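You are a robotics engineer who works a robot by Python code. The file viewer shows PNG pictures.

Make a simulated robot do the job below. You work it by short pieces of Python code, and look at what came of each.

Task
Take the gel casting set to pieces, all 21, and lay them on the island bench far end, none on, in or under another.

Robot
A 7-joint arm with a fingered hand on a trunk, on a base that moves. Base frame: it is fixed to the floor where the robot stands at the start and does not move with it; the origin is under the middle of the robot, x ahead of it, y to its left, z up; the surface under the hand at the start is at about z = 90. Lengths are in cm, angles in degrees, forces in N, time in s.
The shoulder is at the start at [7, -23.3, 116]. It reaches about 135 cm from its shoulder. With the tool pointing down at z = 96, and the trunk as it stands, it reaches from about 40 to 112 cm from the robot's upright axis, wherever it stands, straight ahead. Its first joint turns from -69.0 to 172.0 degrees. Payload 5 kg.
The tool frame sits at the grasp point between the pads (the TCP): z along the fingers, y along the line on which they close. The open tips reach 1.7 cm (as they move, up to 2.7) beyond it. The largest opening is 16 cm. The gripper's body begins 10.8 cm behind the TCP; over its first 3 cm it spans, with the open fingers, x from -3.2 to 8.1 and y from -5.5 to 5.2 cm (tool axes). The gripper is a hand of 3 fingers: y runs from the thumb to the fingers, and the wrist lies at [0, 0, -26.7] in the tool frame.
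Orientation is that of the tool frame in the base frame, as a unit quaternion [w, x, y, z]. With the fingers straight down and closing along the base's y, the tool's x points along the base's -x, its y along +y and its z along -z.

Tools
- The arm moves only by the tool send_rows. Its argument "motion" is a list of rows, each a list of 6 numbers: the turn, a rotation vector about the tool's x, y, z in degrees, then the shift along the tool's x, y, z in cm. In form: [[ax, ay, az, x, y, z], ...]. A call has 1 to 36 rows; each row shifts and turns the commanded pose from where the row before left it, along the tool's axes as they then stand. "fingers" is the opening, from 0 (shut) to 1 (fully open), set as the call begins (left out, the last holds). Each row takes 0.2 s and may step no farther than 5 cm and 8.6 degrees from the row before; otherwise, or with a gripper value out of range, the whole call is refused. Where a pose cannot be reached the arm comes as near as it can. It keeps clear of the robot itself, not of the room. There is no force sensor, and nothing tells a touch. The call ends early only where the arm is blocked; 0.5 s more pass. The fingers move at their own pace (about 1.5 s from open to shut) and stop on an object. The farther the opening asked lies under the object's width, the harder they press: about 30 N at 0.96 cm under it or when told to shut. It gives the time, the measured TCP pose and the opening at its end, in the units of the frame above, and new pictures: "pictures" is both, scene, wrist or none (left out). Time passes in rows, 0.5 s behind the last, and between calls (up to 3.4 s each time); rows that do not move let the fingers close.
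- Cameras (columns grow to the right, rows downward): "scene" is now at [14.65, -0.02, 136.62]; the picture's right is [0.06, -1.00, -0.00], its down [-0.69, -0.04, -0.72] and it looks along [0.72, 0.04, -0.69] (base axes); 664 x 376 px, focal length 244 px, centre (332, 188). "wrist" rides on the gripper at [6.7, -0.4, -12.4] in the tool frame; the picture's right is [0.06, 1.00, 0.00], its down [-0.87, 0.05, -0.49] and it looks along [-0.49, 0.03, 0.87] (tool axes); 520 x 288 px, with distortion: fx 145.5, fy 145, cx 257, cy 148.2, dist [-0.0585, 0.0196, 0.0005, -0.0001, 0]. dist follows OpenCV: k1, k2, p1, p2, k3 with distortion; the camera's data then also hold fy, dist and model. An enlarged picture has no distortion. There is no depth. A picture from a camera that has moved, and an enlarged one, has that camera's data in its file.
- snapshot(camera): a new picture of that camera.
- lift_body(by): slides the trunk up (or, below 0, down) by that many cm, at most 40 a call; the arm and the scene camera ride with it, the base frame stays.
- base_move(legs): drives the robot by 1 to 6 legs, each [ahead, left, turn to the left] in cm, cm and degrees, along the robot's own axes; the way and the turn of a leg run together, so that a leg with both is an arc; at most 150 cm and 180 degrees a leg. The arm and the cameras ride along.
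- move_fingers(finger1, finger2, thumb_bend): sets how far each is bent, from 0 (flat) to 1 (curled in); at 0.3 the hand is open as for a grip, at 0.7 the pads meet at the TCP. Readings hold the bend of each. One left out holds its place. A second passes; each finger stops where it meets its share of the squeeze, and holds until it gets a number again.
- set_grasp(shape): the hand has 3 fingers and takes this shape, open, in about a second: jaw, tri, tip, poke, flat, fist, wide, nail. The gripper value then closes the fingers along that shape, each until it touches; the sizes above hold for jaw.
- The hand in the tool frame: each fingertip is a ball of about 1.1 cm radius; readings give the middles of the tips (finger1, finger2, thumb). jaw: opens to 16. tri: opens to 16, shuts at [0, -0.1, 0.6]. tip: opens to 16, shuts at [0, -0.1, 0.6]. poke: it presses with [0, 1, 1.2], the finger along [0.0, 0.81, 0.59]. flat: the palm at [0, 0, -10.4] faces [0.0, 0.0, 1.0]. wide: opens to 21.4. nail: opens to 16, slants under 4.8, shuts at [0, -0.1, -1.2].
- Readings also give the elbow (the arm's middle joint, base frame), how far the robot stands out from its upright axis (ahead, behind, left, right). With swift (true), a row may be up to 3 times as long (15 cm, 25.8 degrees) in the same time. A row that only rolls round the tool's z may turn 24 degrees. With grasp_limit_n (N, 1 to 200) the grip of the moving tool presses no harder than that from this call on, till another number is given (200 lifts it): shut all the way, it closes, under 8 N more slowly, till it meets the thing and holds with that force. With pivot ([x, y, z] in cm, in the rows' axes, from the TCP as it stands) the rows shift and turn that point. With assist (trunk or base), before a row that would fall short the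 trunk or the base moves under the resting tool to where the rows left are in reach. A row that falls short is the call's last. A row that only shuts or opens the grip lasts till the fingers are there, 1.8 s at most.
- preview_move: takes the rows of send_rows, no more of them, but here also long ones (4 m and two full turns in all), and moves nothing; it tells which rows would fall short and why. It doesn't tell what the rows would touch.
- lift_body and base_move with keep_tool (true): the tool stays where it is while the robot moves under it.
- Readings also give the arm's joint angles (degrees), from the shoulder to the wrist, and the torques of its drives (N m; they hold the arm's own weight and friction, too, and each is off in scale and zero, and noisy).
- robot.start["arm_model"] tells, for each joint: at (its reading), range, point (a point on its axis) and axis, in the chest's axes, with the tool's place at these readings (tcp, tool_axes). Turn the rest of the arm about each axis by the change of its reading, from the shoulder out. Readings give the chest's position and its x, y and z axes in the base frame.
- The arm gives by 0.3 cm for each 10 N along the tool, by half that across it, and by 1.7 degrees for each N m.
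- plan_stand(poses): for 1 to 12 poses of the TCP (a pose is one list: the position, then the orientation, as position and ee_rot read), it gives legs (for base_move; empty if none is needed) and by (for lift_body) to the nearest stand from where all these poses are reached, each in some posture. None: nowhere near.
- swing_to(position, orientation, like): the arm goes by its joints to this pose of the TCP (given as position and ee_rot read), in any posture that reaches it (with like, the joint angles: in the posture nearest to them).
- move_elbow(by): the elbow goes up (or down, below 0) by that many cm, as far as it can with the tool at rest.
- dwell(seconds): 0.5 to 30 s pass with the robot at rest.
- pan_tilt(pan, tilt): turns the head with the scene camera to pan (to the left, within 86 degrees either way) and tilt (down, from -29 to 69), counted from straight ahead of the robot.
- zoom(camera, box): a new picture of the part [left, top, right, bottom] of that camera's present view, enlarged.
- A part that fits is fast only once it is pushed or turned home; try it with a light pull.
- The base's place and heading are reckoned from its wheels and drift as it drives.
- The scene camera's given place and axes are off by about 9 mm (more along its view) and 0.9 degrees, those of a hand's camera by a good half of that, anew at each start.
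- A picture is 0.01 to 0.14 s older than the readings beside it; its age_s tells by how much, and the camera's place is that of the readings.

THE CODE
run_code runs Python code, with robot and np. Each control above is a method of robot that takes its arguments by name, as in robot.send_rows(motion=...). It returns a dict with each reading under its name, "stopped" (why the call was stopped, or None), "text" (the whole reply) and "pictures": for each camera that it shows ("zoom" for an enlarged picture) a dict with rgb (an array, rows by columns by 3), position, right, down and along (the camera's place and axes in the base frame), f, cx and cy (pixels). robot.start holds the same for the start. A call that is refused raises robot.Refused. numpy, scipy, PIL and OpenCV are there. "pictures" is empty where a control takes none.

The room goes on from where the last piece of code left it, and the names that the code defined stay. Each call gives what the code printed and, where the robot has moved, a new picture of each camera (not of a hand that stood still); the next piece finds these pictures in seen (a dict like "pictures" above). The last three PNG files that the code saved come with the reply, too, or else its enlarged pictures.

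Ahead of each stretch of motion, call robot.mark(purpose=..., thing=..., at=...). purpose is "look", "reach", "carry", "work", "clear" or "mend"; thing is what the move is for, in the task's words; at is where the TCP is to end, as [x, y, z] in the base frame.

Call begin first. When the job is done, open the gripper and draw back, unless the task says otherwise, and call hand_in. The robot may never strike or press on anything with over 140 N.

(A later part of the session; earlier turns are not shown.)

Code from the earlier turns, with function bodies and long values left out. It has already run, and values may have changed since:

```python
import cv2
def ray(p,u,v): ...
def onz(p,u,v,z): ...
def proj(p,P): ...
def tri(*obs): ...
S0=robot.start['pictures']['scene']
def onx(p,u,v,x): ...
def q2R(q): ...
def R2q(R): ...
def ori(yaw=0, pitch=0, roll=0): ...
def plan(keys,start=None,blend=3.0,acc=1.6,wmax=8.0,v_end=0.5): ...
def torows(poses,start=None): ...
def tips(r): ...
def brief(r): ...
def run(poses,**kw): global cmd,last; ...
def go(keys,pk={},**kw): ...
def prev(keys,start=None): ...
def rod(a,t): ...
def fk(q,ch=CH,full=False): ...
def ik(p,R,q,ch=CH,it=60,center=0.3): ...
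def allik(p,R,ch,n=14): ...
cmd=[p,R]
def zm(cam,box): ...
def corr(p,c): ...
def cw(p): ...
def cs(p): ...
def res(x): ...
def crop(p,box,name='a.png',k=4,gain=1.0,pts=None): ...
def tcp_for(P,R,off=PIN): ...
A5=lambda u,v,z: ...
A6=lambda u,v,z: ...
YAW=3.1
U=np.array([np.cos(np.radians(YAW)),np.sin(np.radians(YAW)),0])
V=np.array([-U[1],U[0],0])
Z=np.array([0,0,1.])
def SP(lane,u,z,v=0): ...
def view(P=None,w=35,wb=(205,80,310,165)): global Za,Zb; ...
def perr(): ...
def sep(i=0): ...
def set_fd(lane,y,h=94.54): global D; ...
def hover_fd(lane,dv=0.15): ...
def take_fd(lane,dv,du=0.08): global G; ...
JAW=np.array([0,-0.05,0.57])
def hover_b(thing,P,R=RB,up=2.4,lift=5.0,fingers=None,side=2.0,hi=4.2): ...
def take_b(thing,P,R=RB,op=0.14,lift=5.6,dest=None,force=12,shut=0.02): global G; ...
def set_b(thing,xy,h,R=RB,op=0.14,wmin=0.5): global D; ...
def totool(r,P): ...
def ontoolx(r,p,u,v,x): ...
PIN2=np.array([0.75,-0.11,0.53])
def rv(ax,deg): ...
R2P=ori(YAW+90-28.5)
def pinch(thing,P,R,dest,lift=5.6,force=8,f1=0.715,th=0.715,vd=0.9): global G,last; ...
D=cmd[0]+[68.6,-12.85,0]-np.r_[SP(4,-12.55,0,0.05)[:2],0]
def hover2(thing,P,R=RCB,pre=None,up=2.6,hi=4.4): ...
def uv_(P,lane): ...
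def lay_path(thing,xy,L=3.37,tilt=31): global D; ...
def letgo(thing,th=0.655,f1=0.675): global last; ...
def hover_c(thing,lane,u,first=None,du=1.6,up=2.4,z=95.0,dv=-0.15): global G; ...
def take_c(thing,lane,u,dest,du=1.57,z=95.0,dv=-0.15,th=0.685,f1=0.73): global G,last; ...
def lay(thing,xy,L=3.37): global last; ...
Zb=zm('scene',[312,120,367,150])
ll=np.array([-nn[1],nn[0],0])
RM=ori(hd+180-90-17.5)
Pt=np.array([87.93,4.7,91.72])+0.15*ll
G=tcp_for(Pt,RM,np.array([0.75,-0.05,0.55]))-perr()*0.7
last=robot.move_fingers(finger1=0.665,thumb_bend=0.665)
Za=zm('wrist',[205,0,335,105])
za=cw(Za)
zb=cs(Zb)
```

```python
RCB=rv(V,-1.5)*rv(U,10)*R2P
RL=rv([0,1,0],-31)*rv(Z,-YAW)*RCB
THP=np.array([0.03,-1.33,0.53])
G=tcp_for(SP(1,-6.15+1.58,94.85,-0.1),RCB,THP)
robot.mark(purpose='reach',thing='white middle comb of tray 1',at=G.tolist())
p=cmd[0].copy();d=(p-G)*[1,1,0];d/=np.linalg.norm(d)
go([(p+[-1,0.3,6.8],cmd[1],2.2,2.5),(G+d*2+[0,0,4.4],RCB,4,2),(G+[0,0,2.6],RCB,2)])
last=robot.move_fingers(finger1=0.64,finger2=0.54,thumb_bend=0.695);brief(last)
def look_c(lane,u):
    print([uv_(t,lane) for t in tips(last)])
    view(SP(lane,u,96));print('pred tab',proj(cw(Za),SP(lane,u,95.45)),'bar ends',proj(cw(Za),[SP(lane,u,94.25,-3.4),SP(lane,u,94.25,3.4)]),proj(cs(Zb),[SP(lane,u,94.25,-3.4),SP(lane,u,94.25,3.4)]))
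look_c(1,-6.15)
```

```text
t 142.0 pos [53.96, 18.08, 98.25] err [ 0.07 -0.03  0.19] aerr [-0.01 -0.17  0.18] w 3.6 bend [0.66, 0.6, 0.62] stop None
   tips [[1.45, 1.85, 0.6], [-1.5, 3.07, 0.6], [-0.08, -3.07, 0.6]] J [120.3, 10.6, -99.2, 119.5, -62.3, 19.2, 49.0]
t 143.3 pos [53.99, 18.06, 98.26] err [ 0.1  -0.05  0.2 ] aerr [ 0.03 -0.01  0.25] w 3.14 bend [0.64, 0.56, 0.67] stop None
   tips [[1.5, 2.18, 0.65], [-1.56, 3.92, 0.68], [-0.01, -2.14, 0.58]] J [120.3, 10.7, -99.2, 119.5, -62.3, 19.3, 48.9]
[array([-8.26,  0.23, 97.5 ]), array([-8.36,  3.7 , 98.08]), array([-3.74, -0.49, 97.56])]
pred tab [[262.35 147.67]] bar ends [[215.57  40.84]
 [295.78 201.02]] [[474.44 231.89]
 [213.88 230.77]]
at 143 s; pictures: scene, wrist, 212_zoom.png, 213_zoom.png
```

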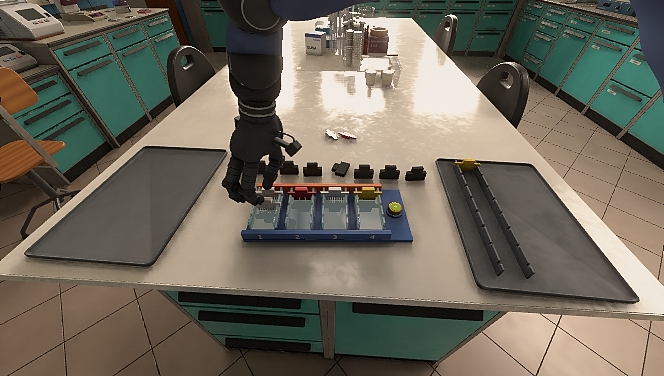

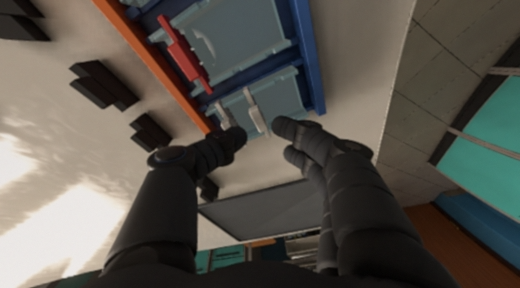

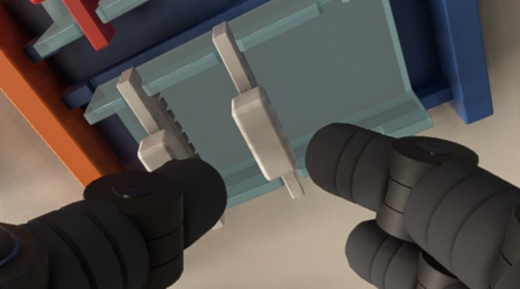

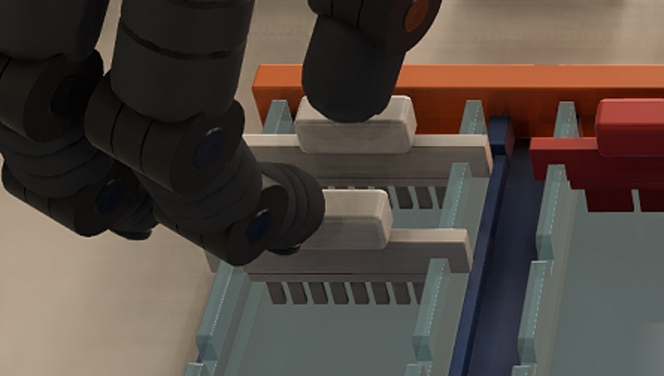

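```python
x=robot.preview_move(motion=[[0,0,0,0,0,0]]);TP=np.array(x['fingertips at the last pose, as now bent (base frame)']);print([uv_(t,1) for t in TP],totool(last,TP))
```

```text
[array([-8.45,  0.19, 97.5 ]), array([-8.57,  3.6 , 98.  ]), array([-3.89, -0.56, 97.5 ])] [[ 1.62  2.33  0.64]
 [-1.36  4.06  0.74]
 [ 0.13 -2.05  0.63]]
at 143 s; pictures: scene, wrist
```

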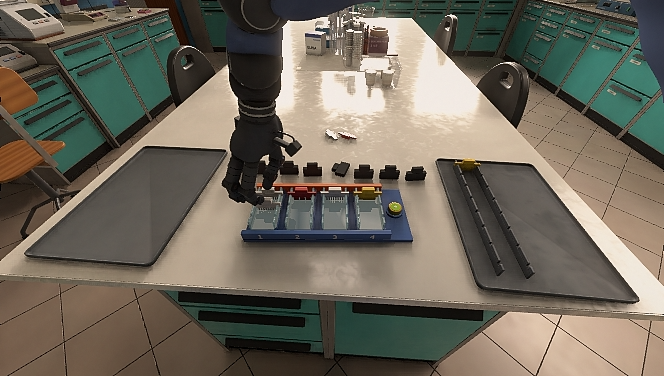

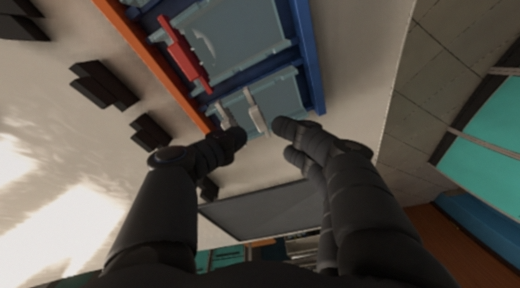

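```python
go([(cmd[0]+[0,0,-0.45],RCB,0.5)],grasp_limit_n=8)
last=robot.move_fingers(thumb_bend=0.695);brief(last);print([uv_(t,1) for t in tips(last)])
```

```text
t 143.9 pos [53.83, 18.16, 97.76] err [-0.06  0.05  0.15] aerr [0.07 0.14 0.27] w 2.43 bend [0.64, 0.54, 0.69] stop None
   tips [[1.5, 2.18, 0.65], [-1.48, 4.19, 0.65], [-0.02, -1.38, 0.54]] J [119.9, 10.6, -99.4, 119.6, -62.2, 18.8, 48.9]
t 144.8 pos [53.84, 18.16, 97.79] err [-0.05  0.05  0.18] aerr [ 0.03 -0.    0.1 ] w 2.43 bend [0.64, 0.54, 0.69] stop None
   tips [[1.5, 2.18, 0.65], [-1.48, 4.19, 0.65], [-0.02, -1.38, 0.54]] J [119.9, 10.6, -99.4, 119.6, -62.2, 18.8, 48.9]
[array([-8.41,  0.34, 97.03]), array([-8.77,  3.87, 97.65]), array([-4.55, -0.03, 97.18])]
at 145 s; pictures: scene, wrist
```

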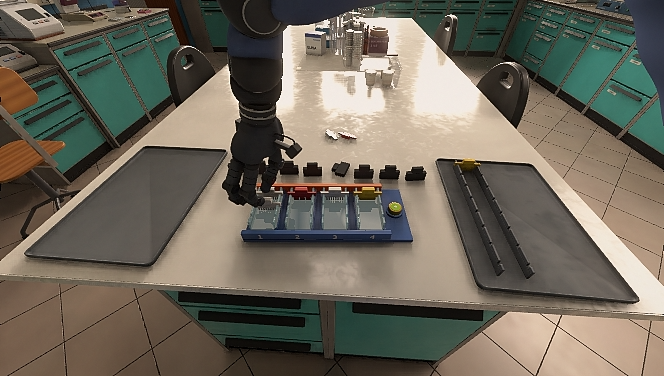

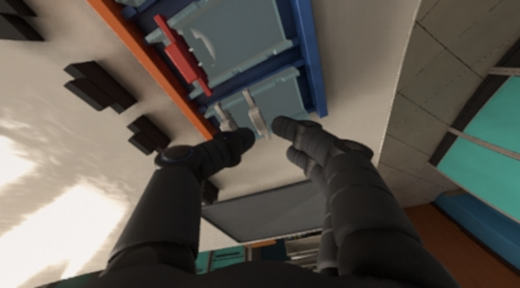

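```python
def take_c(thing,lane,u,dest,du=1.6,z=94.85,dv=-0.15,th=0.70,f1=0.708,zmax=95.02,slow=0.5):
    global G,last
    E=perr()
    G=tcp_for(SP(lane,u+du,z,dv),RCB,np.array(last['fingertips'][2]))-E*0.7
    go([(G+[0,0,1.4],RCB,0.9,0),(G,RCB,slow)],grasp_limit_n=7);print([uv_(t,lane) for t in tips(last)])
    last=robot.move_fingers(finger1=f1,thumb_bend=th);brief(last);print([uv_(t,lane) for t in tips(last)],sep())
    assert 2.9<sep()<3.6 and tips(last)[[0,2],2].max()<zmax
    robot.mark(purpose='carry',thing=thing,at=[dest[0],dest[1],93.5])
    go([(G+[0,0,1.2],RCB,0.6,0),(G+[0,0,4.6],RCB,1.5)]);print(sep())
take_c('white middle comb of tray 1',1,-6.17,(88,23.5))
view(SP(1,-6.2,96.5))
```

```text
t 146.2 pos [53.78, 17.9, 95.43] err [-0.09 -0.1   0.1 ] aerr [ 0.03 -0.    0.1 ] w 2.39 bend [0.64, 0.54, 0.69] stop None
   tips [[1.5, 2.18, 0.65], [-1.48, 4.19, 0.65], [-0.02, -1.38, 0.54]] J [118.7, 10.3, -100.8, 120.2, -61.4, 16.7, 49.0]
[array([-8.48,  0.09, 94.67]), array([-8.85,  3.61, 95.29]), array([-4.63, -0.28, 94.82])]
t 147.5 pos [53.76, 17.91, 95.4] err [-0.11 -0.09  0.07] aerr [ 0.03 -0.    0.1 ] w 1.76 bend [0.67, 0.54, 0.69] stop None
   tips [[1.42, 1.52, 0.68], [-1.48, 4.19, 0.65], [0.01, -1.28, 0.4]] J [118.7, 10.3, -100.8, 120.2, -61.3, 16.7, 49.0]
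[array([-7.88, -0.14, 94.59]), array([-8.87,  3.62, 95.26]), array([-4.75, -0.27, 94.93])] 3.1474592928265173
t 149.0 pos [53.89, 17.88, 100.19] err [ 0.02 -0.12  0.26] aerr [ 0.03 -0.    0.1 ] w 1.58 bend [0.67, 0.54, 0.7] stop None
   tips [[1.42, 1.52, 0.68], [-1.48, 4.19, 0.65], [-0.04, -1.19, 0.64]] J [121.3, 11.2, -98.0, 119.1, -63.1, 21.0, 48.7]
3.0785223728275874
at 149 s; pictures: scene, wrist, 223_zoom.png, 224_zoom.png
```

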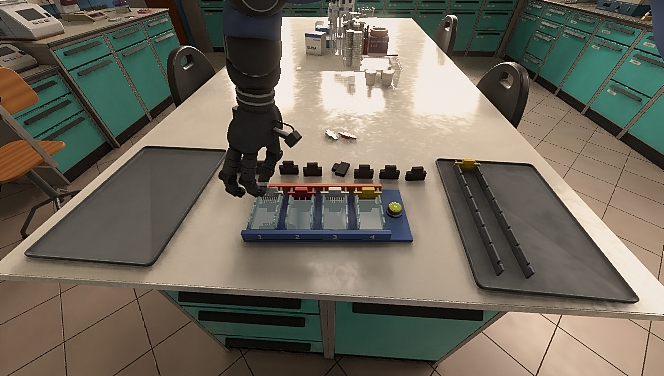

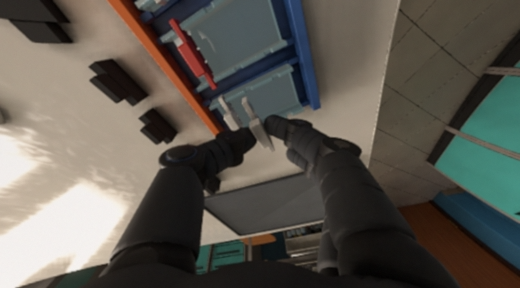

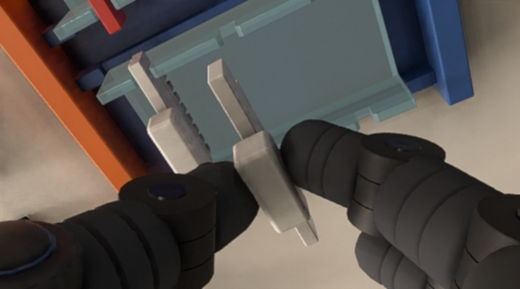

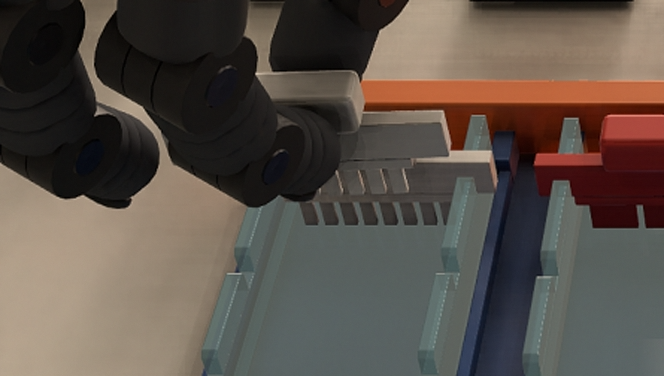

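```python
RL=rv([0,1,0],-28)*rv(Z,-YAW)*RCB
def lay(thing,xy,L=3.0,tilt=31):
    global last,D
    assert sep()>2.85
    ks=lay_path(thing,xy,L,tilt)
    low=(D+RL.apply(np.array(last['fingertips'])))[:,2].min();dz=max(0.05,91.75-low);print('low',low,dz)
    ks=[ks[0]]+[(k[0]+[0,0,dz],)+tuple(k[1:]) for k in ks[1:]]
    go(ks);print(tips(last),sep())
    if sep()<2.85: raise RuntimeError('lost')
    robot.mark(purpose='clear',thing=thing,at=(cmd[0]+[-4,0,3]).tolist())
    last=robot.move_fingers(finger1=0.658,thumb_bend=0.655);brief(last)
    return [(cmd[0]+[-3.3,0,0.1],RL,0.8,0.8)]
def hover_f(thing,lane,u,first):
    global G
    G=tcp_for(SP(lane,u,94.75,0),RCB,PIN2)
    robot.mark(purpose='reach',thing=thing,at=G.tolist())
    p=cmd[0].copy();d=(p-G)*[1,1,0];d/=np.linalg.norm(d)
    go(first+[(np.r_[p[0]-6,p[1],99.3],RL,2.5,2.5),(G+d*2+[0,0,4.3],RCB,4,2),(G+[0,0,2.4],RCB,2)])
    look_c(lane,u)
f=lay('white middle comb of tray 1',(88,23.5))
hover_f('white far comb of tray 1',1,-2.7,f)
```

```text
low 91.87721651163318 0.05
t 152.5 pos [88.13, 23.77, 93.71] err [ 0.08 -0.14  0.13] aerr [ 0.18 -0.27  0.09] w 1.58 bend [0.67, 0.54, 0.7] stop None
   tips [[1.42, 1.52, 0.68], [-1.48, 4.19, 0.65], [-0.04, -1.19, 0.64]] J [115.9, 0.9, -114.7, 89.3, -55.1, -3.3, 26.2]
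[[86.76 23.38 92.05]
 [85.57 27.13 92.18]
 [89.41 23.36 93.61]] 3.0785223728275874
t 153.7 pos [88.13, 23.77, 93.69] err [ 0.08 -0.14  0.11] aerr [ 0.12 -0.18  0.09] w 3.06 bend [0.64, 0.54, 0.65] stop None
   tips [[1.53, 2.12, 0.77], [-1.48, 4.19, 0.65], [0.0, -2.22, 0.53]] J [115.9, 0.9, -114.7, 89.3, -55.1, -3.3, 26.2]
t 157.3 pos [57.25, 18.37, 98.01] err [ 0.08 -0.07  0.21] aerr [ 0.19 -0.06  0.35] w 3.02 bend [0.65, 0.54, 0.65] stop None
   tips [[1.52, 2.01, 0.57], [-1.48, 4.19, 0.65], [0.0, -2.22, 0.53]] J [119.4, 10.8, -100.3, 115.8, -62.7, 19.6, 44.7]
[array([-4.85,  0.25, 97.31]), array([-5.37,  3.88, 97.87]), array([-0.4 , -0.4 , 97.35])]
pred tab [[259.9  148.23]] bar ends [[212.28  39.94]
 [294.   201.68]] [[467.92 235.77]
 [218.27 234.76]]
at 157 s; pictures: scene, wrist, 229_zoom.png, 230_zoom.png
```

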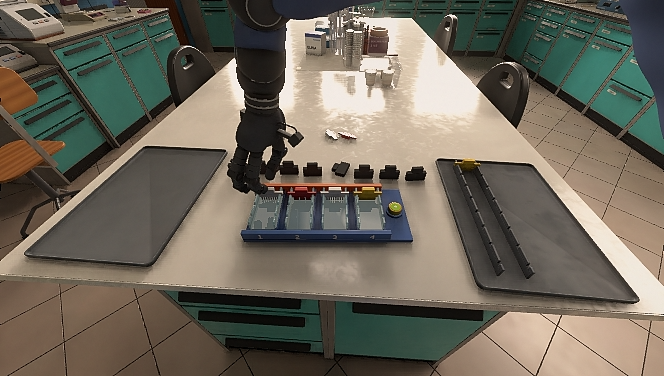

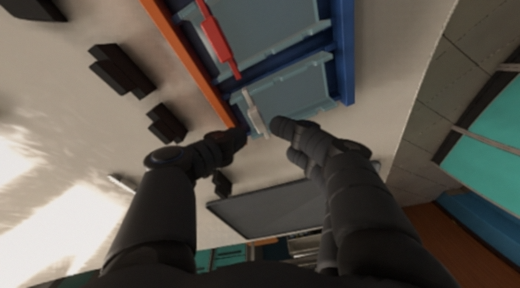

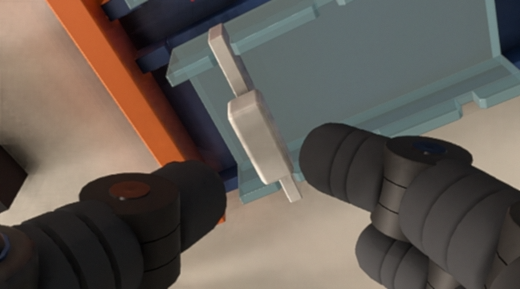

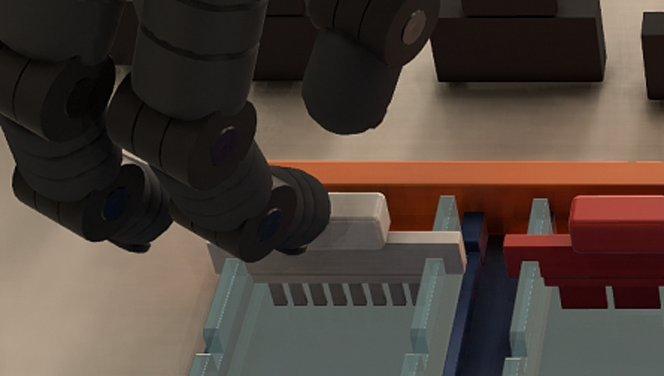

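```python
PIN2=np.array([0.75,0.05,0.58])
def take_f(thing,lane,u,dest,z=94.72,dv=-0.1):
    global G,last
    G=tcp_for(SP(lane,u,z,dv),RCB,PIN2)-perr()*0.7
    go([(G,RCB,0.9)],grasp_limit_n=7);print([uv_(t,lane) for t in tips(last)])
    last=robot.move_fingers(finger1=0.708,thumb_bend=0.70);brief(last);print([uv_(t,lane) for t in tips(last)],sep())
    assert 2.9<sep()<3.7 and tips(last)[[0,2],2].max()<95.02
    robot.mark(purpose='carry',thing=thing,at=[dest[0],dest[1],93.5])
    go([(G+[0,0,1.2],RCB,0.6,0),(G+[0,0,4.6],RCB,1.5)]);print(sep())
take_f('white far comb of tray 1',1,-2.65,(88,14))
view(SP(1,-2.7,96.5))
```

```text
t 158.3 pos [57.31, 18.21, 95.39] err [ 0.   -0.11  0.12] aerr [ 0.35 -0.09  0.25] w 3.02 bend [0.65, 0.54, 0.65] stop None
   tips [[1.52, 2.01, 0.57], [-1.48, 4.19, 0.65], [0.0, -2.22, 0.53]] J [117.5, 10.5, -101.4, 116.0, -62.3, 17.4, 44.5]
[array([-4.8 ,  0.09, 94.69]), array([-5.31,  3.72, 95.26]), array([-0.35, -0.57, 94.73])]
t 159.6 pos [57.32, 18.17, 95.39] err [ 0.01 -0.15  0.12] aerr [ 0.35 -0.09  0.25] w 1.57 bend [0.68, 0.54, 0.7] stop None
   tips [[1.48, 1.39, 0.69], [-1.48, 4.19, 0.65], [0.02, -1.25, 0.47]] J [117.5, 10.5, -101.4, 116.0, -62.3, 17.4, 44.5]
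[array([-4.22, -0.18, 94.54]), array([-5.31,  3.68, 95.26]), array([-1.21, -0.18, 94.85])] 3.0248305737677272
t 161.0 pos [57.4, 18.31, 100.02] err [ 0.09 -0.01  0.15] aerr [ 0.29 -0.    0.42] w 1.53 bend [0.67, 0.54, 0.7] stop None
   tips [[1.51, 1.55, 0.82], [-1.48, 4.19, 0.65], [-0.02, -0.99, 0.41]] J [120.6, 11.1, -99.4, 115.1, -63.4, 21.6, 44.3]
2.993426130707087
at 161 s; pictures: scene, wrist, 235_zoom.png, 236_zoom.png
```

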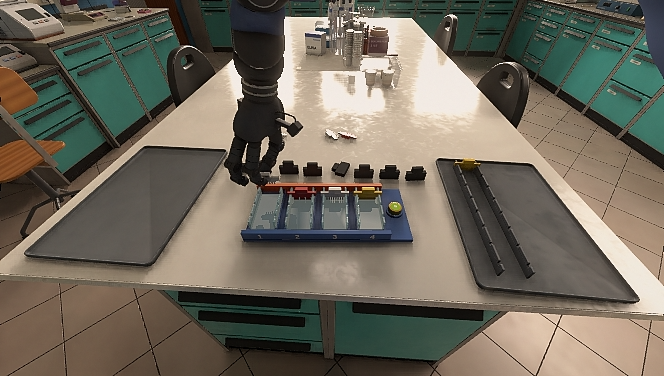

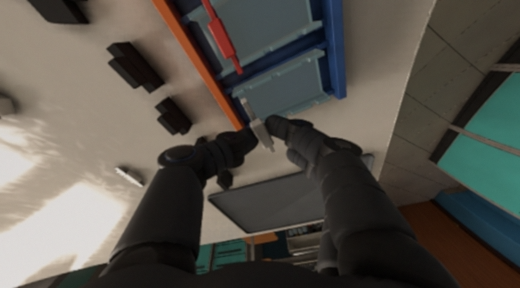

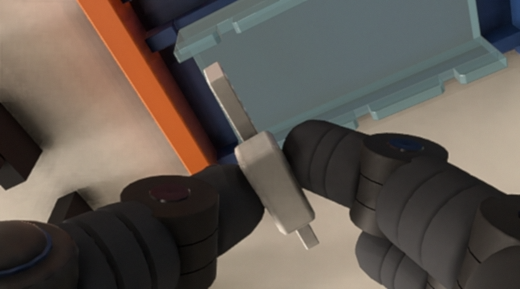

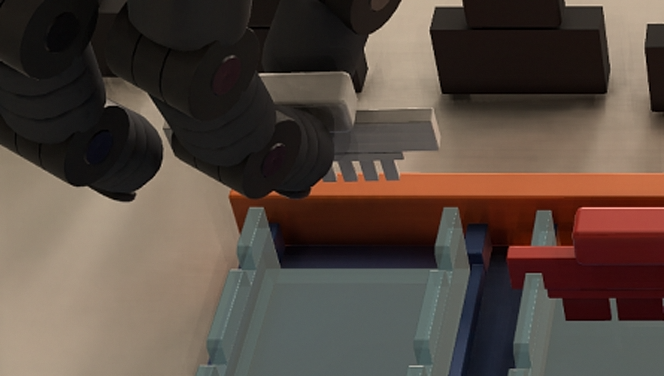

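```python
RL=rv([0,1,0],-25)*rv(Z,-YAW)*RCB
f=lay('white far comb of tray 1',(88,14.2),2.97,33)
hover_f('red far comb of tray 2',2,-2.65,f)
```

```text
low 91.7189990583329 0.05
t 164.2 pos [88.32, 14.6, 93.65] err [ 0.09 -0.01  0.14] aerr [-0.23  0.08  0.07] w 1.53 bend [0.67, 0.54, 0.7] stop None
   tips [[1.51, 1.55, 0.82], [-1.48, 4.19, 0.65], [-0.02, -0.99, 0.41]] J [115.7, 9.8, -114.5, 94.4, -55.8, -1.7, 22.2]
[[86.86 14.16 91.91]
 [85.68 17.95 92.25]
 [89.32 14.22 93.61]] 2.993426130707087
t 165.4 pos [88.3, 14.61, 93.64] err [0.07 0.   0.13] aerr [-0.32  0.18  0.16] w 2.98 bend [0.65, 0.54, 0.65] stop None
   tips [[1.57, 2.04, 0.57], [-1.48, 4.19, 0.65], [0.01, -2.11, 0.5]] J [115.7, 9.8, -114.5, 94.4, -55.8, -1.7, 22.2]
t 168.8 pos [57.83, 10.36, 97.81] err [ 0.04 -0.02 -0.03] aerr [ 0.16 -0.21  0.24] w 3.02 bend [0.65, 0.54, 0.65] stop None
   tips [[1.57, 2.04, 0.57], [-1.48, 4.19, 0.65], [0.07, -2.18, 0.53]] J [120.6, 18.8, -102.5, 121.1, -62.6, 19.7, 41.5]
[array([-4.75,  0.19, 97.1 ]), array([-5.22,  3.86, 97.66]), array([-0.32, -0.48, 97.15])]
pred tab [[263.02 147.51]] bar ends [[215.11  37.63]
 [297.01 201.83]] [[460.02 235.85]
 [210.11 234.93]]
at 169 s; pictures: scene, wrist, 241_zoom.png, 242_zoom.png
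```

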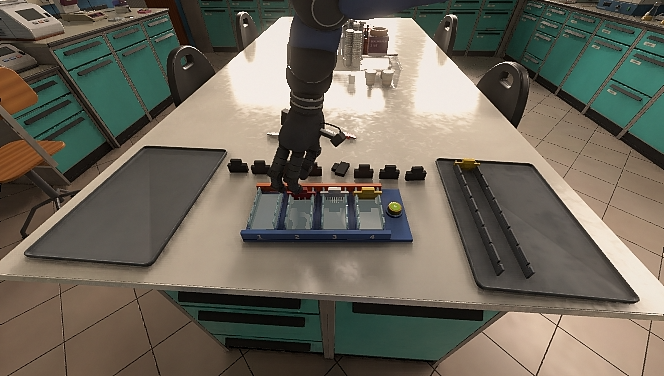

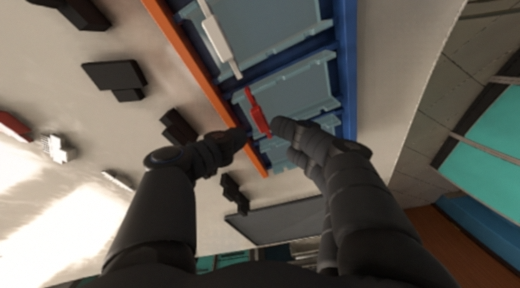

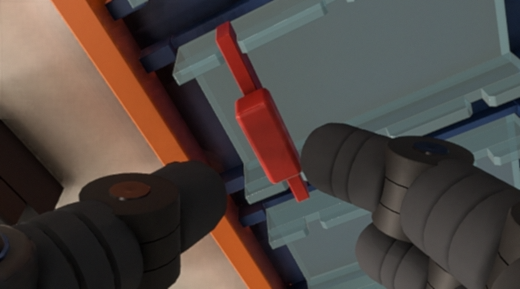

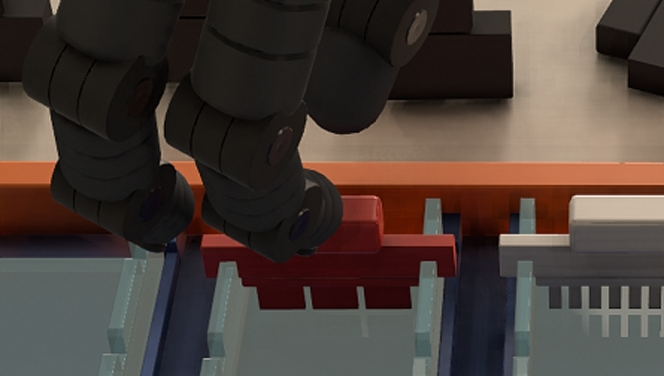

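```python
def take_f(thing,lane,u,dest,z=94.72,dv=-0.1):
    global G,last
    G=tcp_for(SP(lane,u,z,dv),RCB,np.array([0.75,0.0,0.58]))-perr()*0.7
    go([(G,RCB,0.9)],grasp_limit_n=7);print([uv_(t,lane) for t in tips(last)])
    last=robot.move_fingers(finger1=0.71,thumb_bend=0.692);brief(last);print([uv_(t,lane) for t in tips(last)],sep())
    assert 2.9<sep()<3.7 and tips(last)[[0,2],2].max()<95.02
    robot.mark(purpose='carry',thing=thing,at=[dest[0],dest[1],93.5])
    go([(G+[0,0,1.2],RCB,0.6,0),(G+[0,0,4.6],RCB,1.5)]);print(sep())
take_f('red far comb of tray 2',2,-2.75,(88,-10.5))
view(SP(2,-2.7,96.5))
```

```text
t 169.8 pos [57.67, 10.33, 95.47] err [0.04 0.02 0.03] aerr [ 0.03 -0.01  0.25] w 3.02 bend [0.65, 0.54, 0.65] stop None
   tips [[1.57, 2.04, 0.57], [-1.48, 4.19, 0.65], [0.07, -2.18, 0.53]] J [119.3, 18.5, -103.9, 121.7, -61.5, 17.6, 41.6]
[array([-4.92,  0.17, 94.77]), array([-5.38,  3.83, 95.33]), array([-0.49, -0.5 , 94.81])]
t 171.1 pos [57.66, 10.34, 95.52] err [0.03 0.03 0.08] aerr [ 0.36 -0.08  0.15] w 1.64 bend [0.69, 0.54, 0.7] stop None
   tips [[1.54, 1.27, 0.71], [-1.48, 4.19, 0.65], [0.09, -1.47, 0.66]] J [119.3, 18.5, -103.9, 121.7, -61.5, 17.6, 41.6]
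[array([-4.23, -0.12, 94.64]), array([-5.38,  3.85, 95.39]), array([-1.13, -0.15, 94.77])] 3.100419326478275
t 172.6 pos [57.66, 10.29, 100.18] err [ 0.03 -0.02  0.14] aerr [ 0.25 -0.15  0.24] w 1.59 bend [0.69, 0.54, 0.69] stop None
   tips [[1.54, 1.27, 0.71], [-1.48, 4.19, 0.65], [0.02, -1.35, 0.56]] J [121.9, 19.2, -101.3, 120.7, -63.4, 21.9, 41.3]
3.032705063140826
at 173 s; pictures: scene, wrist, 247_zoom.png, 248_zoom.png
```

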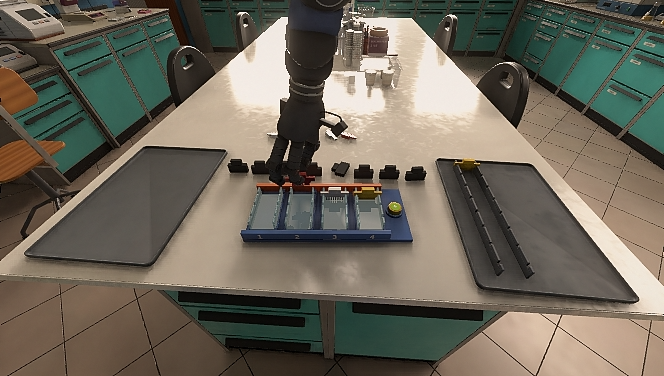

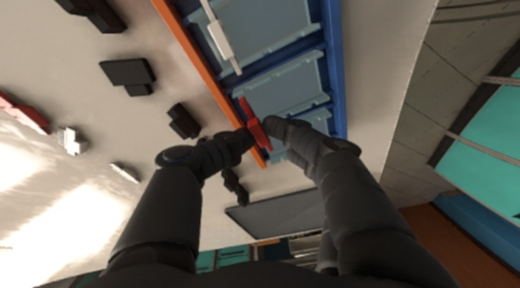

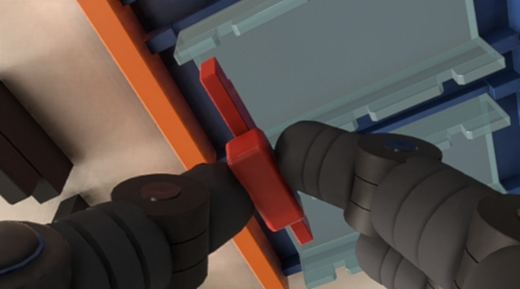

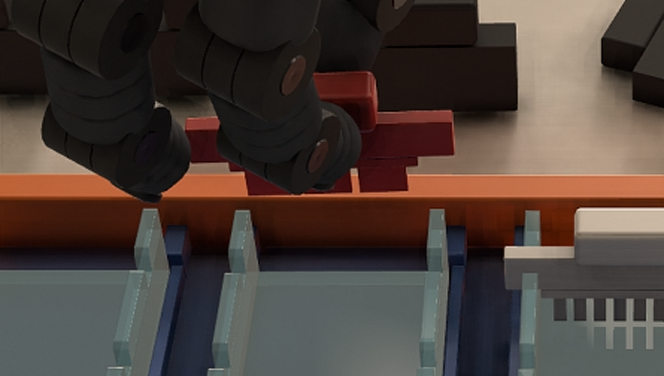

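```python
RL=rv([0,1,0],-27)*rv(Z,-YAW)*RCB
f=lay('red far comb of tray 2',(88,-10.8),2.97,31)
hover_f('white far comb of tray 3',3,-2.7,f)
```

```text
low 91.83197554341301 0.05
t 175.9 pos [87.9, -10.29, 93.56] err [-0.04 -0.07  0.07] aerr [0.03 0.3  0.11] w 1.54 bend [0.69, 0.54, 0.69] stop None
   tips [[1.54, 1.27, 0.71], [-1.48, 4.19, 0.65], [-0.07, -1.29, 0.52]] J [116.8, 34.3, -116.7, 107.2, -54.4, -5.9, 8.1]
[[ 86.66 -10.9   91.95]
 [ 85.3   -6.93  92.1 ]
 [ 89.22 -10.74  93.58]] 3.03014851121195
t 176.9 pos [87.89, -10.27, 93.54] err [-0.05 -0.05  0.05] aerr [0.03 0.3  0.11] w 2.89 bend [0.65, 0.54, 0.65] stop None
   tips [[1.54, 1.95, 0.69], [-1.48, 4.19, 0.65], [0.01, -2.09, 0.41]] J [116.8, 34.3, -116.8, 107.2, -54.3, -5.9, 8.1]
t 180.6 pos [58.12, 2.09, 98.08] err [-0.06 -0.3   0.24] aerr [-0.1  -0.2  -0.18] w 2.97 bend [0.65, 0.54, 0.65] stop None
   tips [[1.54, 1.95, 0.69], [-1.48, 4.19, 0.65], [0.06, -2.23, 0.5]] J [122.7, 26.9, -105.5, 125.4, -62.7, 20.5, 37.3]
[array([-4.81, -0.06, 97.26]), array([-5.35,  3.6 , 97.92]), array([-0.44, -0.79, 97.45])]
pred tab [[266.33 155.38]] bar ends [[218.92  48.25]
 [299.96 208.11]] [[454.57 232.32]
 [204.19 231.49]]
at 181 s; pictures: scene, wrist, 253_zoom.png, 254_zoom.png
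```

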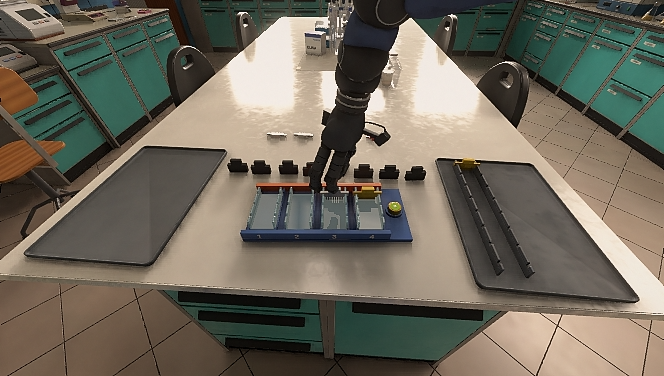

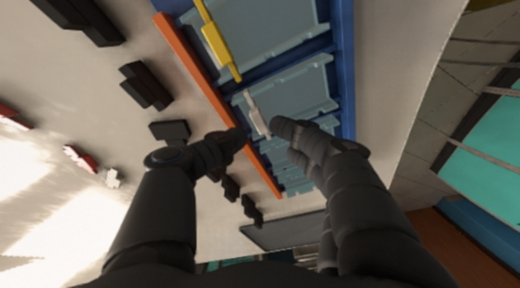

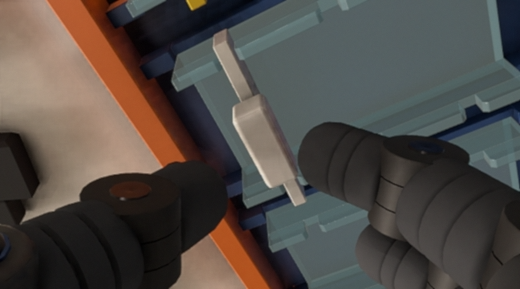

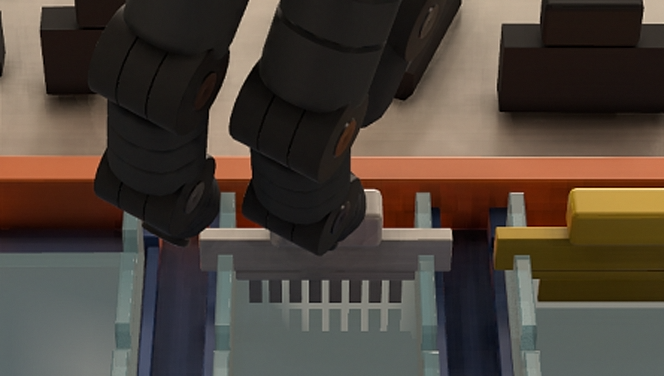

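```python
take_f('white far comb of tray 3',3,-2.68,(88,-20),dv=-0.2)
view(SP(3,-2.7,96.5))
```

```text
t 181.6 pos [58.28, 2.25, 95.39] err [ 0.08 -0.17  0.14] aerr [-0.12  0.06 -0.16] w 2.97 bend [0.65, 0.54, 0.65] stop None
   tips [[1.54, 1.95, 0.69], [-1.48, 4.19, 0.65], [0.06, -2.23, 0.5]] J [120.5, 26.6, -106.3, 125.7, -62.3, 17.8, 37.2]
[array([-4.65,  0.09, 94.58]), array([-5.18,  3.75, 95.24]), array([-0.27, -0.64, 94.75])]
t 182.9 pos [58.25, 2.23, 95.4] err [ 0.05 -0.19  0.15] aerr [-0.12  0.06 -0.16] w 1.63 bend [0.69, 0.54, 0.69] stop None
   tips [[1.52, 1.29, 0.73], [-1.48, 4.19, 0.65], [0.02, -1.5, 0.51]] J [120.5, 26.6, -106.4, 125.8, -62.3, 17.9, 37.2]
[array([-4.09, -0.22, 94.51]), array([-5.22,  3.73, 95.25]), array([-0.93, -0.27, 94.8 ])] 3.1752952618614856
t 184.3 pos [58.23, 2.22, 100.04] err [ 0.03 -0.2   0.19] aerr [ 0.04  0.02 -0.16] w 1.56 bend [0.69, 0.54, 0.7] stop None
   tips [[1.52, 1.29, 0.73], [-1.48, 4.19, 0.65], [-0.02, -1.42, 0.49]] J [124.1, 27.1, -104.7, 124.7, -63.2, 22.6, 37.1]
3.126227758817326
at 184 s; pictures: scene, wrist, 259_zoom.png, 260_zoom.png
```

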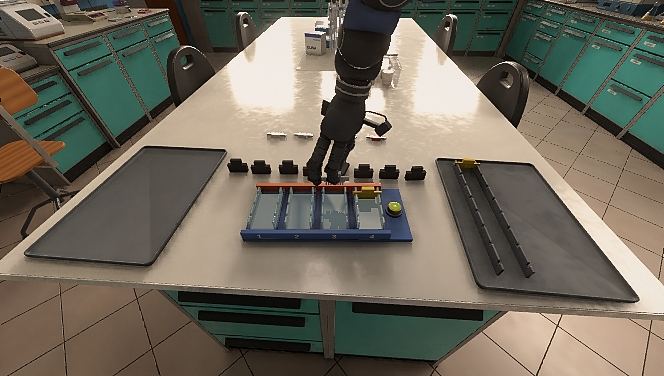

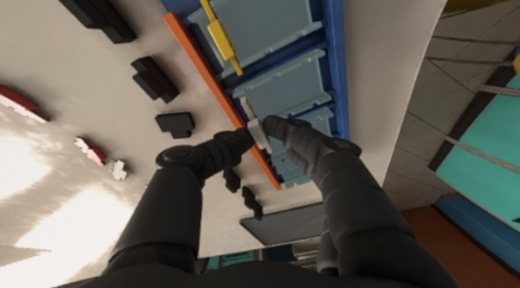

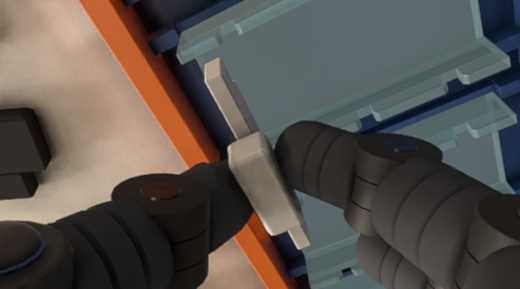

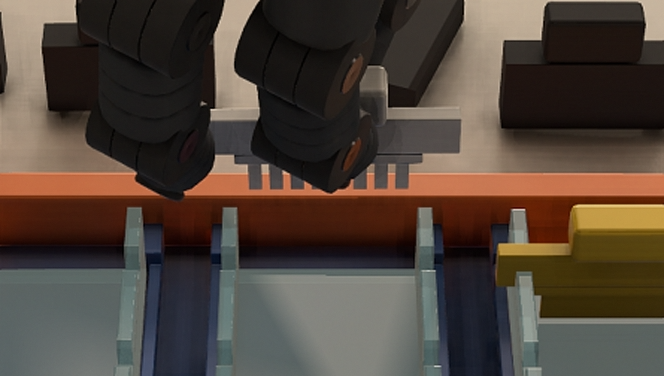

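```python
f=lay('white far comb of tray 3',(88,-20.3),2.93,32)
hover_f('yellow comb of tray 4',4,-2.75,f)
```

```text
low 91.71281236127832 0.05
t 187.7 pos [88.05, -19.86, 93.47] err [ 0.13 -0.13  0.08] aerr [-0.19  0.03  0.03] w 1.57 bend [0.69, 0.54, 0.7] stop None
   tips [[1.52, 1.29, 0.73], [-1.48, 4.19, 0.65], [0.02, -1.29, 0.49]] J [117.8, 42.9, -118.5, 108.2, -53.7, -4.9, 0.4]
[[ 86.82 -20.45  91.84]
 [ 85.46 -16.5   91.98]
 [ 89.32 -20.4   93.49]] 2.993993987969916
t 188.9 pos [88.07, -19.84, 93.43] err [ 0.15 -0.11  0.04] aerr [-0.19  0.03  0.03] w 2.97 bend [0.65, 0.54, 0.65] stop None
   tips [[1.47, 1.94, 0.73], [-1.48, 4.19, 0.65], [0.0, -2.19, 0.51]] J [117.8, 42.9, -118.5, 108.2, -53.7, -4.9, 0.4]
t 192.5 pos [58.71, -5.65, 97.99] err [ 0.15 -0.05  0.15] aerr [ 0.07  0.17 -0.05] w 2.99 bend [0.65, 0.54, 0.65] stop None
   tips [[1.47, 1.94, 0.73], [-1.48, 4.19, 0.65], [0.0, -2.19, 0.51]] J [124.3, 35.2, -108.6, 128.0, -63.7, 21.3, 30.7]
[array([-4.61,  0.24, 97.15]), array([-5.19,  3.84, 97.86]), array([-0.28, -0.47, 97.35])]
pred tab [[267.17 148.54]] bar ends [[218.55  38.85]
 [301.08 202.88]] [[447.9  240.83]
 [197.55 240.11]]
at 193 s; pictures: scene, wrist, 265_zoom.png, 266_zoom.png
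```

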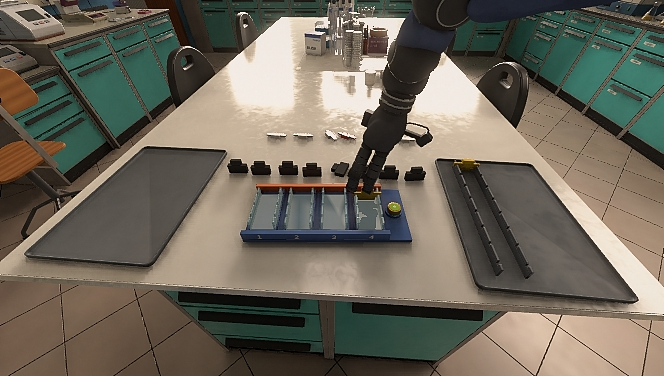

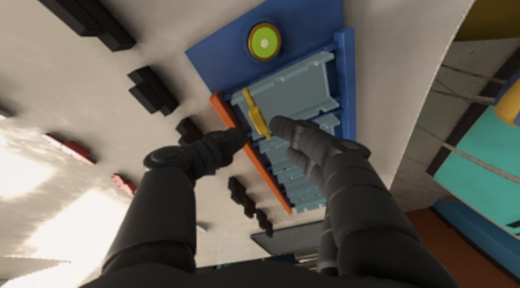

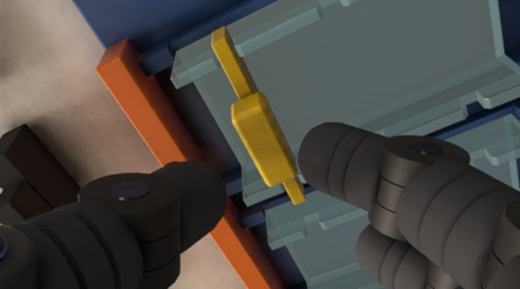

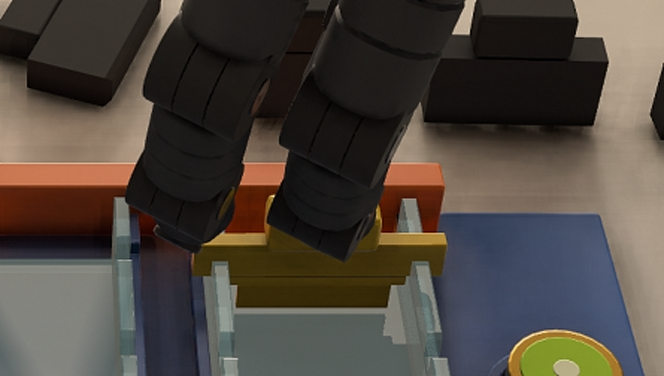

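```python
take_f('yellow comb of tray 4',4,-2.66,(88,-29.8),dv=-0.15)
view(SP(4,-2.7,96.5))
```

```text
t 193.6 pos [58.59, -5.75, 95.4] err [ 0.08 -0.05  0.09] aerr [ 0.04  0.42 -0.02] w 2.99 bend [0.65, 0.54, 0.65] stop None
   tips [[1.47, 1.94, 0.73], [-1.48, 4.19, 0.65], [0.0, -2.19, 0.51]] J [122.2, 35.2, -109.3, 128.6, -63.2, 18.8, 30.7]
[array([-4.73,  0.15, 94.57]), array([-5.32,  3.74, 95.28]), array([-0.41, -0.56, 94.75])]
t 194.9 pos [58.7, -5.68, 95.28] err [ 0.19  0.02 -0.03] aerr [0.11 0.32 0.03] w 1.59 bend [0.69, 0.54, 0.69] stop None
   tips [[1.46, 1.33, 0.53], [-1.48, 4.19, 0.65], [-0.04, -1.4, 0.5]] J [122.1, 35.2, -109.3, 128.6, -63.2, 18.7, 30.7]
[array([-4.08, -0.1 , 94.61]), array([-5.21,  3.8 , 95.16]), array([-0.97, -0.09, 94.7 ])] 3.1150922939778205
t 196.3 pos [58.55, -5.83, 99.98] err [ 0.04 -0.13  0.07] aerr [0.17 0.23 0.02] w 1.53 bend [0.69, 0.54, 0.69] stop None
   tips [[1.5, 1.31, 0.7], [-1.48, 4.19, 0.65], [-0.03, -1.3, 0.5]] J [125.8, 35.7, -107.4, 127.5, -64.7, 23.9, 30.5]
3.031996042213776
at 196 s; pictures: scene, wrist, 271_zoom.png, 272_zoom.png
```

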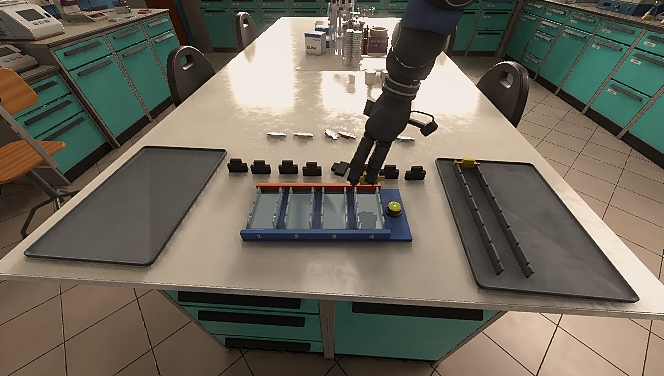

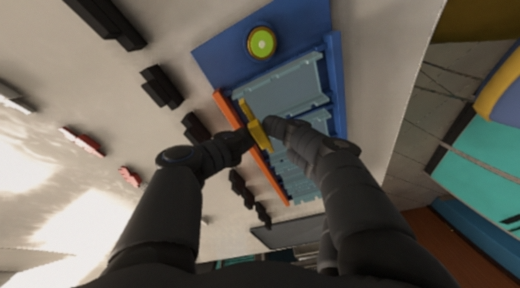

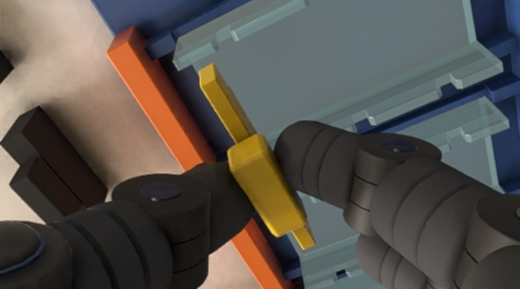

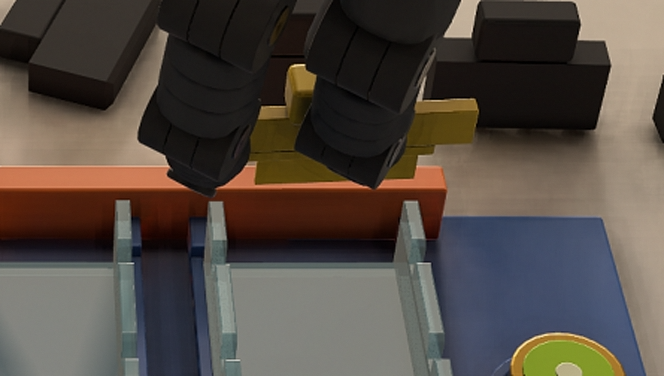

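```python
f=lay('yellow comb of tray 4',(88,-29.8),2.93,32)
RT=ori(YAW)
def TW(lane,z=93.2,u=-5.45,v=2.73): return SP(lane,u,z,v)
G=tcp_for(TW(1),RT,JAW)
robot.mark(purpose='reach',thing='gel tray 1',at=G.tolist())
p=cmd[0].copy();d=(p-G)*[1,1,0];d/=np.linalg.norm(d)
ks=f+[(np.r_[p[0]-6,p[1]+1,99.6],RL,2.5,2.5),(G+d*2+[0,0,5.2],RT,4.4,2.5),(G+[0,0,3.0],RT,2)]
x=prev(ks)
if 'every row' in x['text']:
    go(ks);print([uv_(t,1) for t in tips(last)]);view(TW(1))
    print(proj(cw(Za),[SP(1,u,93.9,2.73) for u in(-3,-5.9,-9.5)]))
```

```text
low 91.74925656499931 0.05
t 199.8 pos [88.11, -29.3, 93.4] err [ 0.13 -0.03 -0.  ] aerr [ 0.04 -0.14  0.04] w 1.52 bend [0.69, 0.54, 0.69] stop None
   tips [[1.5, 1.31, 0.7], [-1.48, 4.19, 0.65], [-0.03, -1.3, 0.5]] J [118.9, 50.9, -120.2, 107.0, -53.0, -2.5, -8.5]
[[ 86.86 -29.86  91.79]
 [ 85.53 -25.94  91.92]
 [ 89.41 -29.8   93.43]] 3.031996042213776
t 201.5 pos [88.03, -29.33, 93.54] err [ 0.05 -0.06  0.14] aerr [ 0.04 -0.14  0.04] w 2.94 bend [0.65, 0.54, 0.65] stop None
   tips [[1.51, 1.97, 0.66], [-1.48, 4.19, 0.65], [-0.04, -2.19, 0.52]] J [119.0, 50.9, -120.1, 107.0, -53.1, -2.4, -8.6]
23 rows
every row is in reach
fingertips at the last pose, as now bent (base frame): [[52.5, 22.2, 96.2], [55.4, 24.5, 96.2], [54.2, 18.1, 96.4]]
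t 207.2 pos [54.12, 20.24, 96.92] err [ 0.06 -0.21  0.15] aerr [0.   0.   0.22] w 2.94 bend [0.65, 0.54, 0.65] stop None
   tips [[1.51, 1.97, 0.66], [-1.48, 4.19, 0.65], [-0.04, -2.19, 0.52]] J [120.9, 2.1, -100.4, 112.2, -69.3, 24.8, 108.7]
[array([-6.92,  4.54, 96.26]), array([-3.94,  6.77, 96.27]), array([-5.35,  0.38, 96.4 ])]
[[257.91 228.51]
 [263.55 154.64]
 [272.08  42.82]]
at 207 s; pictures: scene, wrist, 278_zoom.png, 279_zoom.png
```

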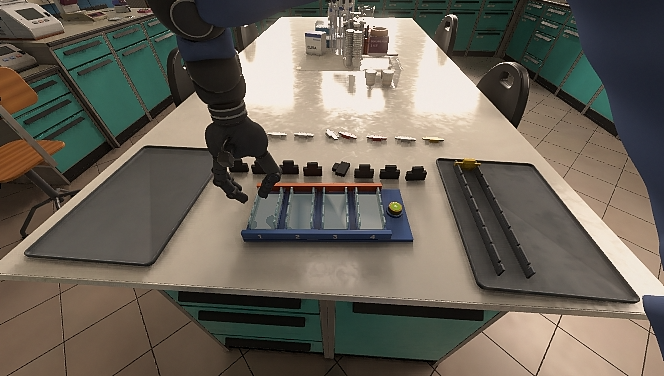

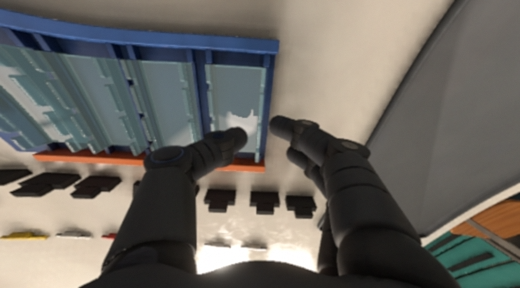

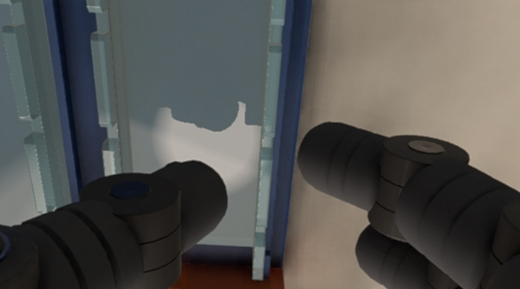

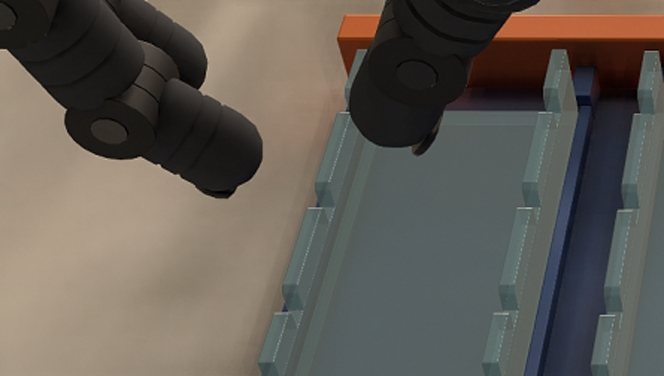

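```python
def take_t(lane,dv=0.05,dest=None):
    global G,last
    G=tcp_for(TW(lane,v=2.73+dv),RT,np.array([0,0.0,0.57]))-perr()*0.7
    go([(G,RT,0.9)],fingers=0.1,grasp_limit_n=12);print([uv_(t,lane) for t in tips(last)])
    run([(G,RT)]*2,fingers=0.0);print([uv_(t,lane) for t in tips(last)])
    robot.mark(purpose='carry',thing=f'gel tray {lane}',at=dest)
    go([(G+[0,0,1.5],RT,0.6,0),(G+[0,0,4.8],RT,1.4)])
    view(SP(lane,-6,96),w=42,wb=(160,40,320,190))
take_t(1,dest=[78.4,24.3,92.8])
```

```text
t 208.5 pos [54.06, 20.3, 93.77] err [ 0.04 -0.29  0.11] aerr [0.   0.   0.22] w 1.51 bend [0.66, 0.65, 0.66] stop None
   tips [[1.46, 1.81, 0.7], [-1.52, 1.99, 0.62], [0.01, -1.86, 0.53]] J [119.1, 1.2, -102.1, 112.5, -68.1, 22.3, 109.3]
[array([-6.92,  4.44, 93.07]), array([-3.95,  4.63, 93.15]), array([-5.46,  0.77, 93.24])]
t 209.8 pos [54.06, 20.31, 93.77] err [ 0.04 -0.28  0.11] aerr [0.11 0.   0.22] w 0.0 bend [0.7, 0.7, 0.7] stop None
   tips [[1.53, 0.97, 0.58], [-1.53, 0.96, 0.61], [0.03, -1.14, 0.37]] J [119.1, 1.3, -102.1, 112.6, -68.0, 22.3, 109.3]
[array([-6.99,  3.61, 93.19]), array([-3.93,  3.61, 93.16]), array([-5.48,  1.5 , 93.4 ])]
t 211.4 pos [54.11, 20.45, 98.49] err [ 0.09 -0.14  0.03] aerr [0.11 0.   0.22] w 0.0 bend [0.7, 0.7, 0.7] stop None
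   tips [[1.53, 1.06, 0.67], [-1.53, 0.96, 0.61], [-0.11, -1.22, 0.41]] J [122.2, 2.1, -99.8, 111.7, -69.5, 26.4, 108.4]
at 211 s; pictures: scene, wrist, 284_zoom.png, 285_zoom.png
```

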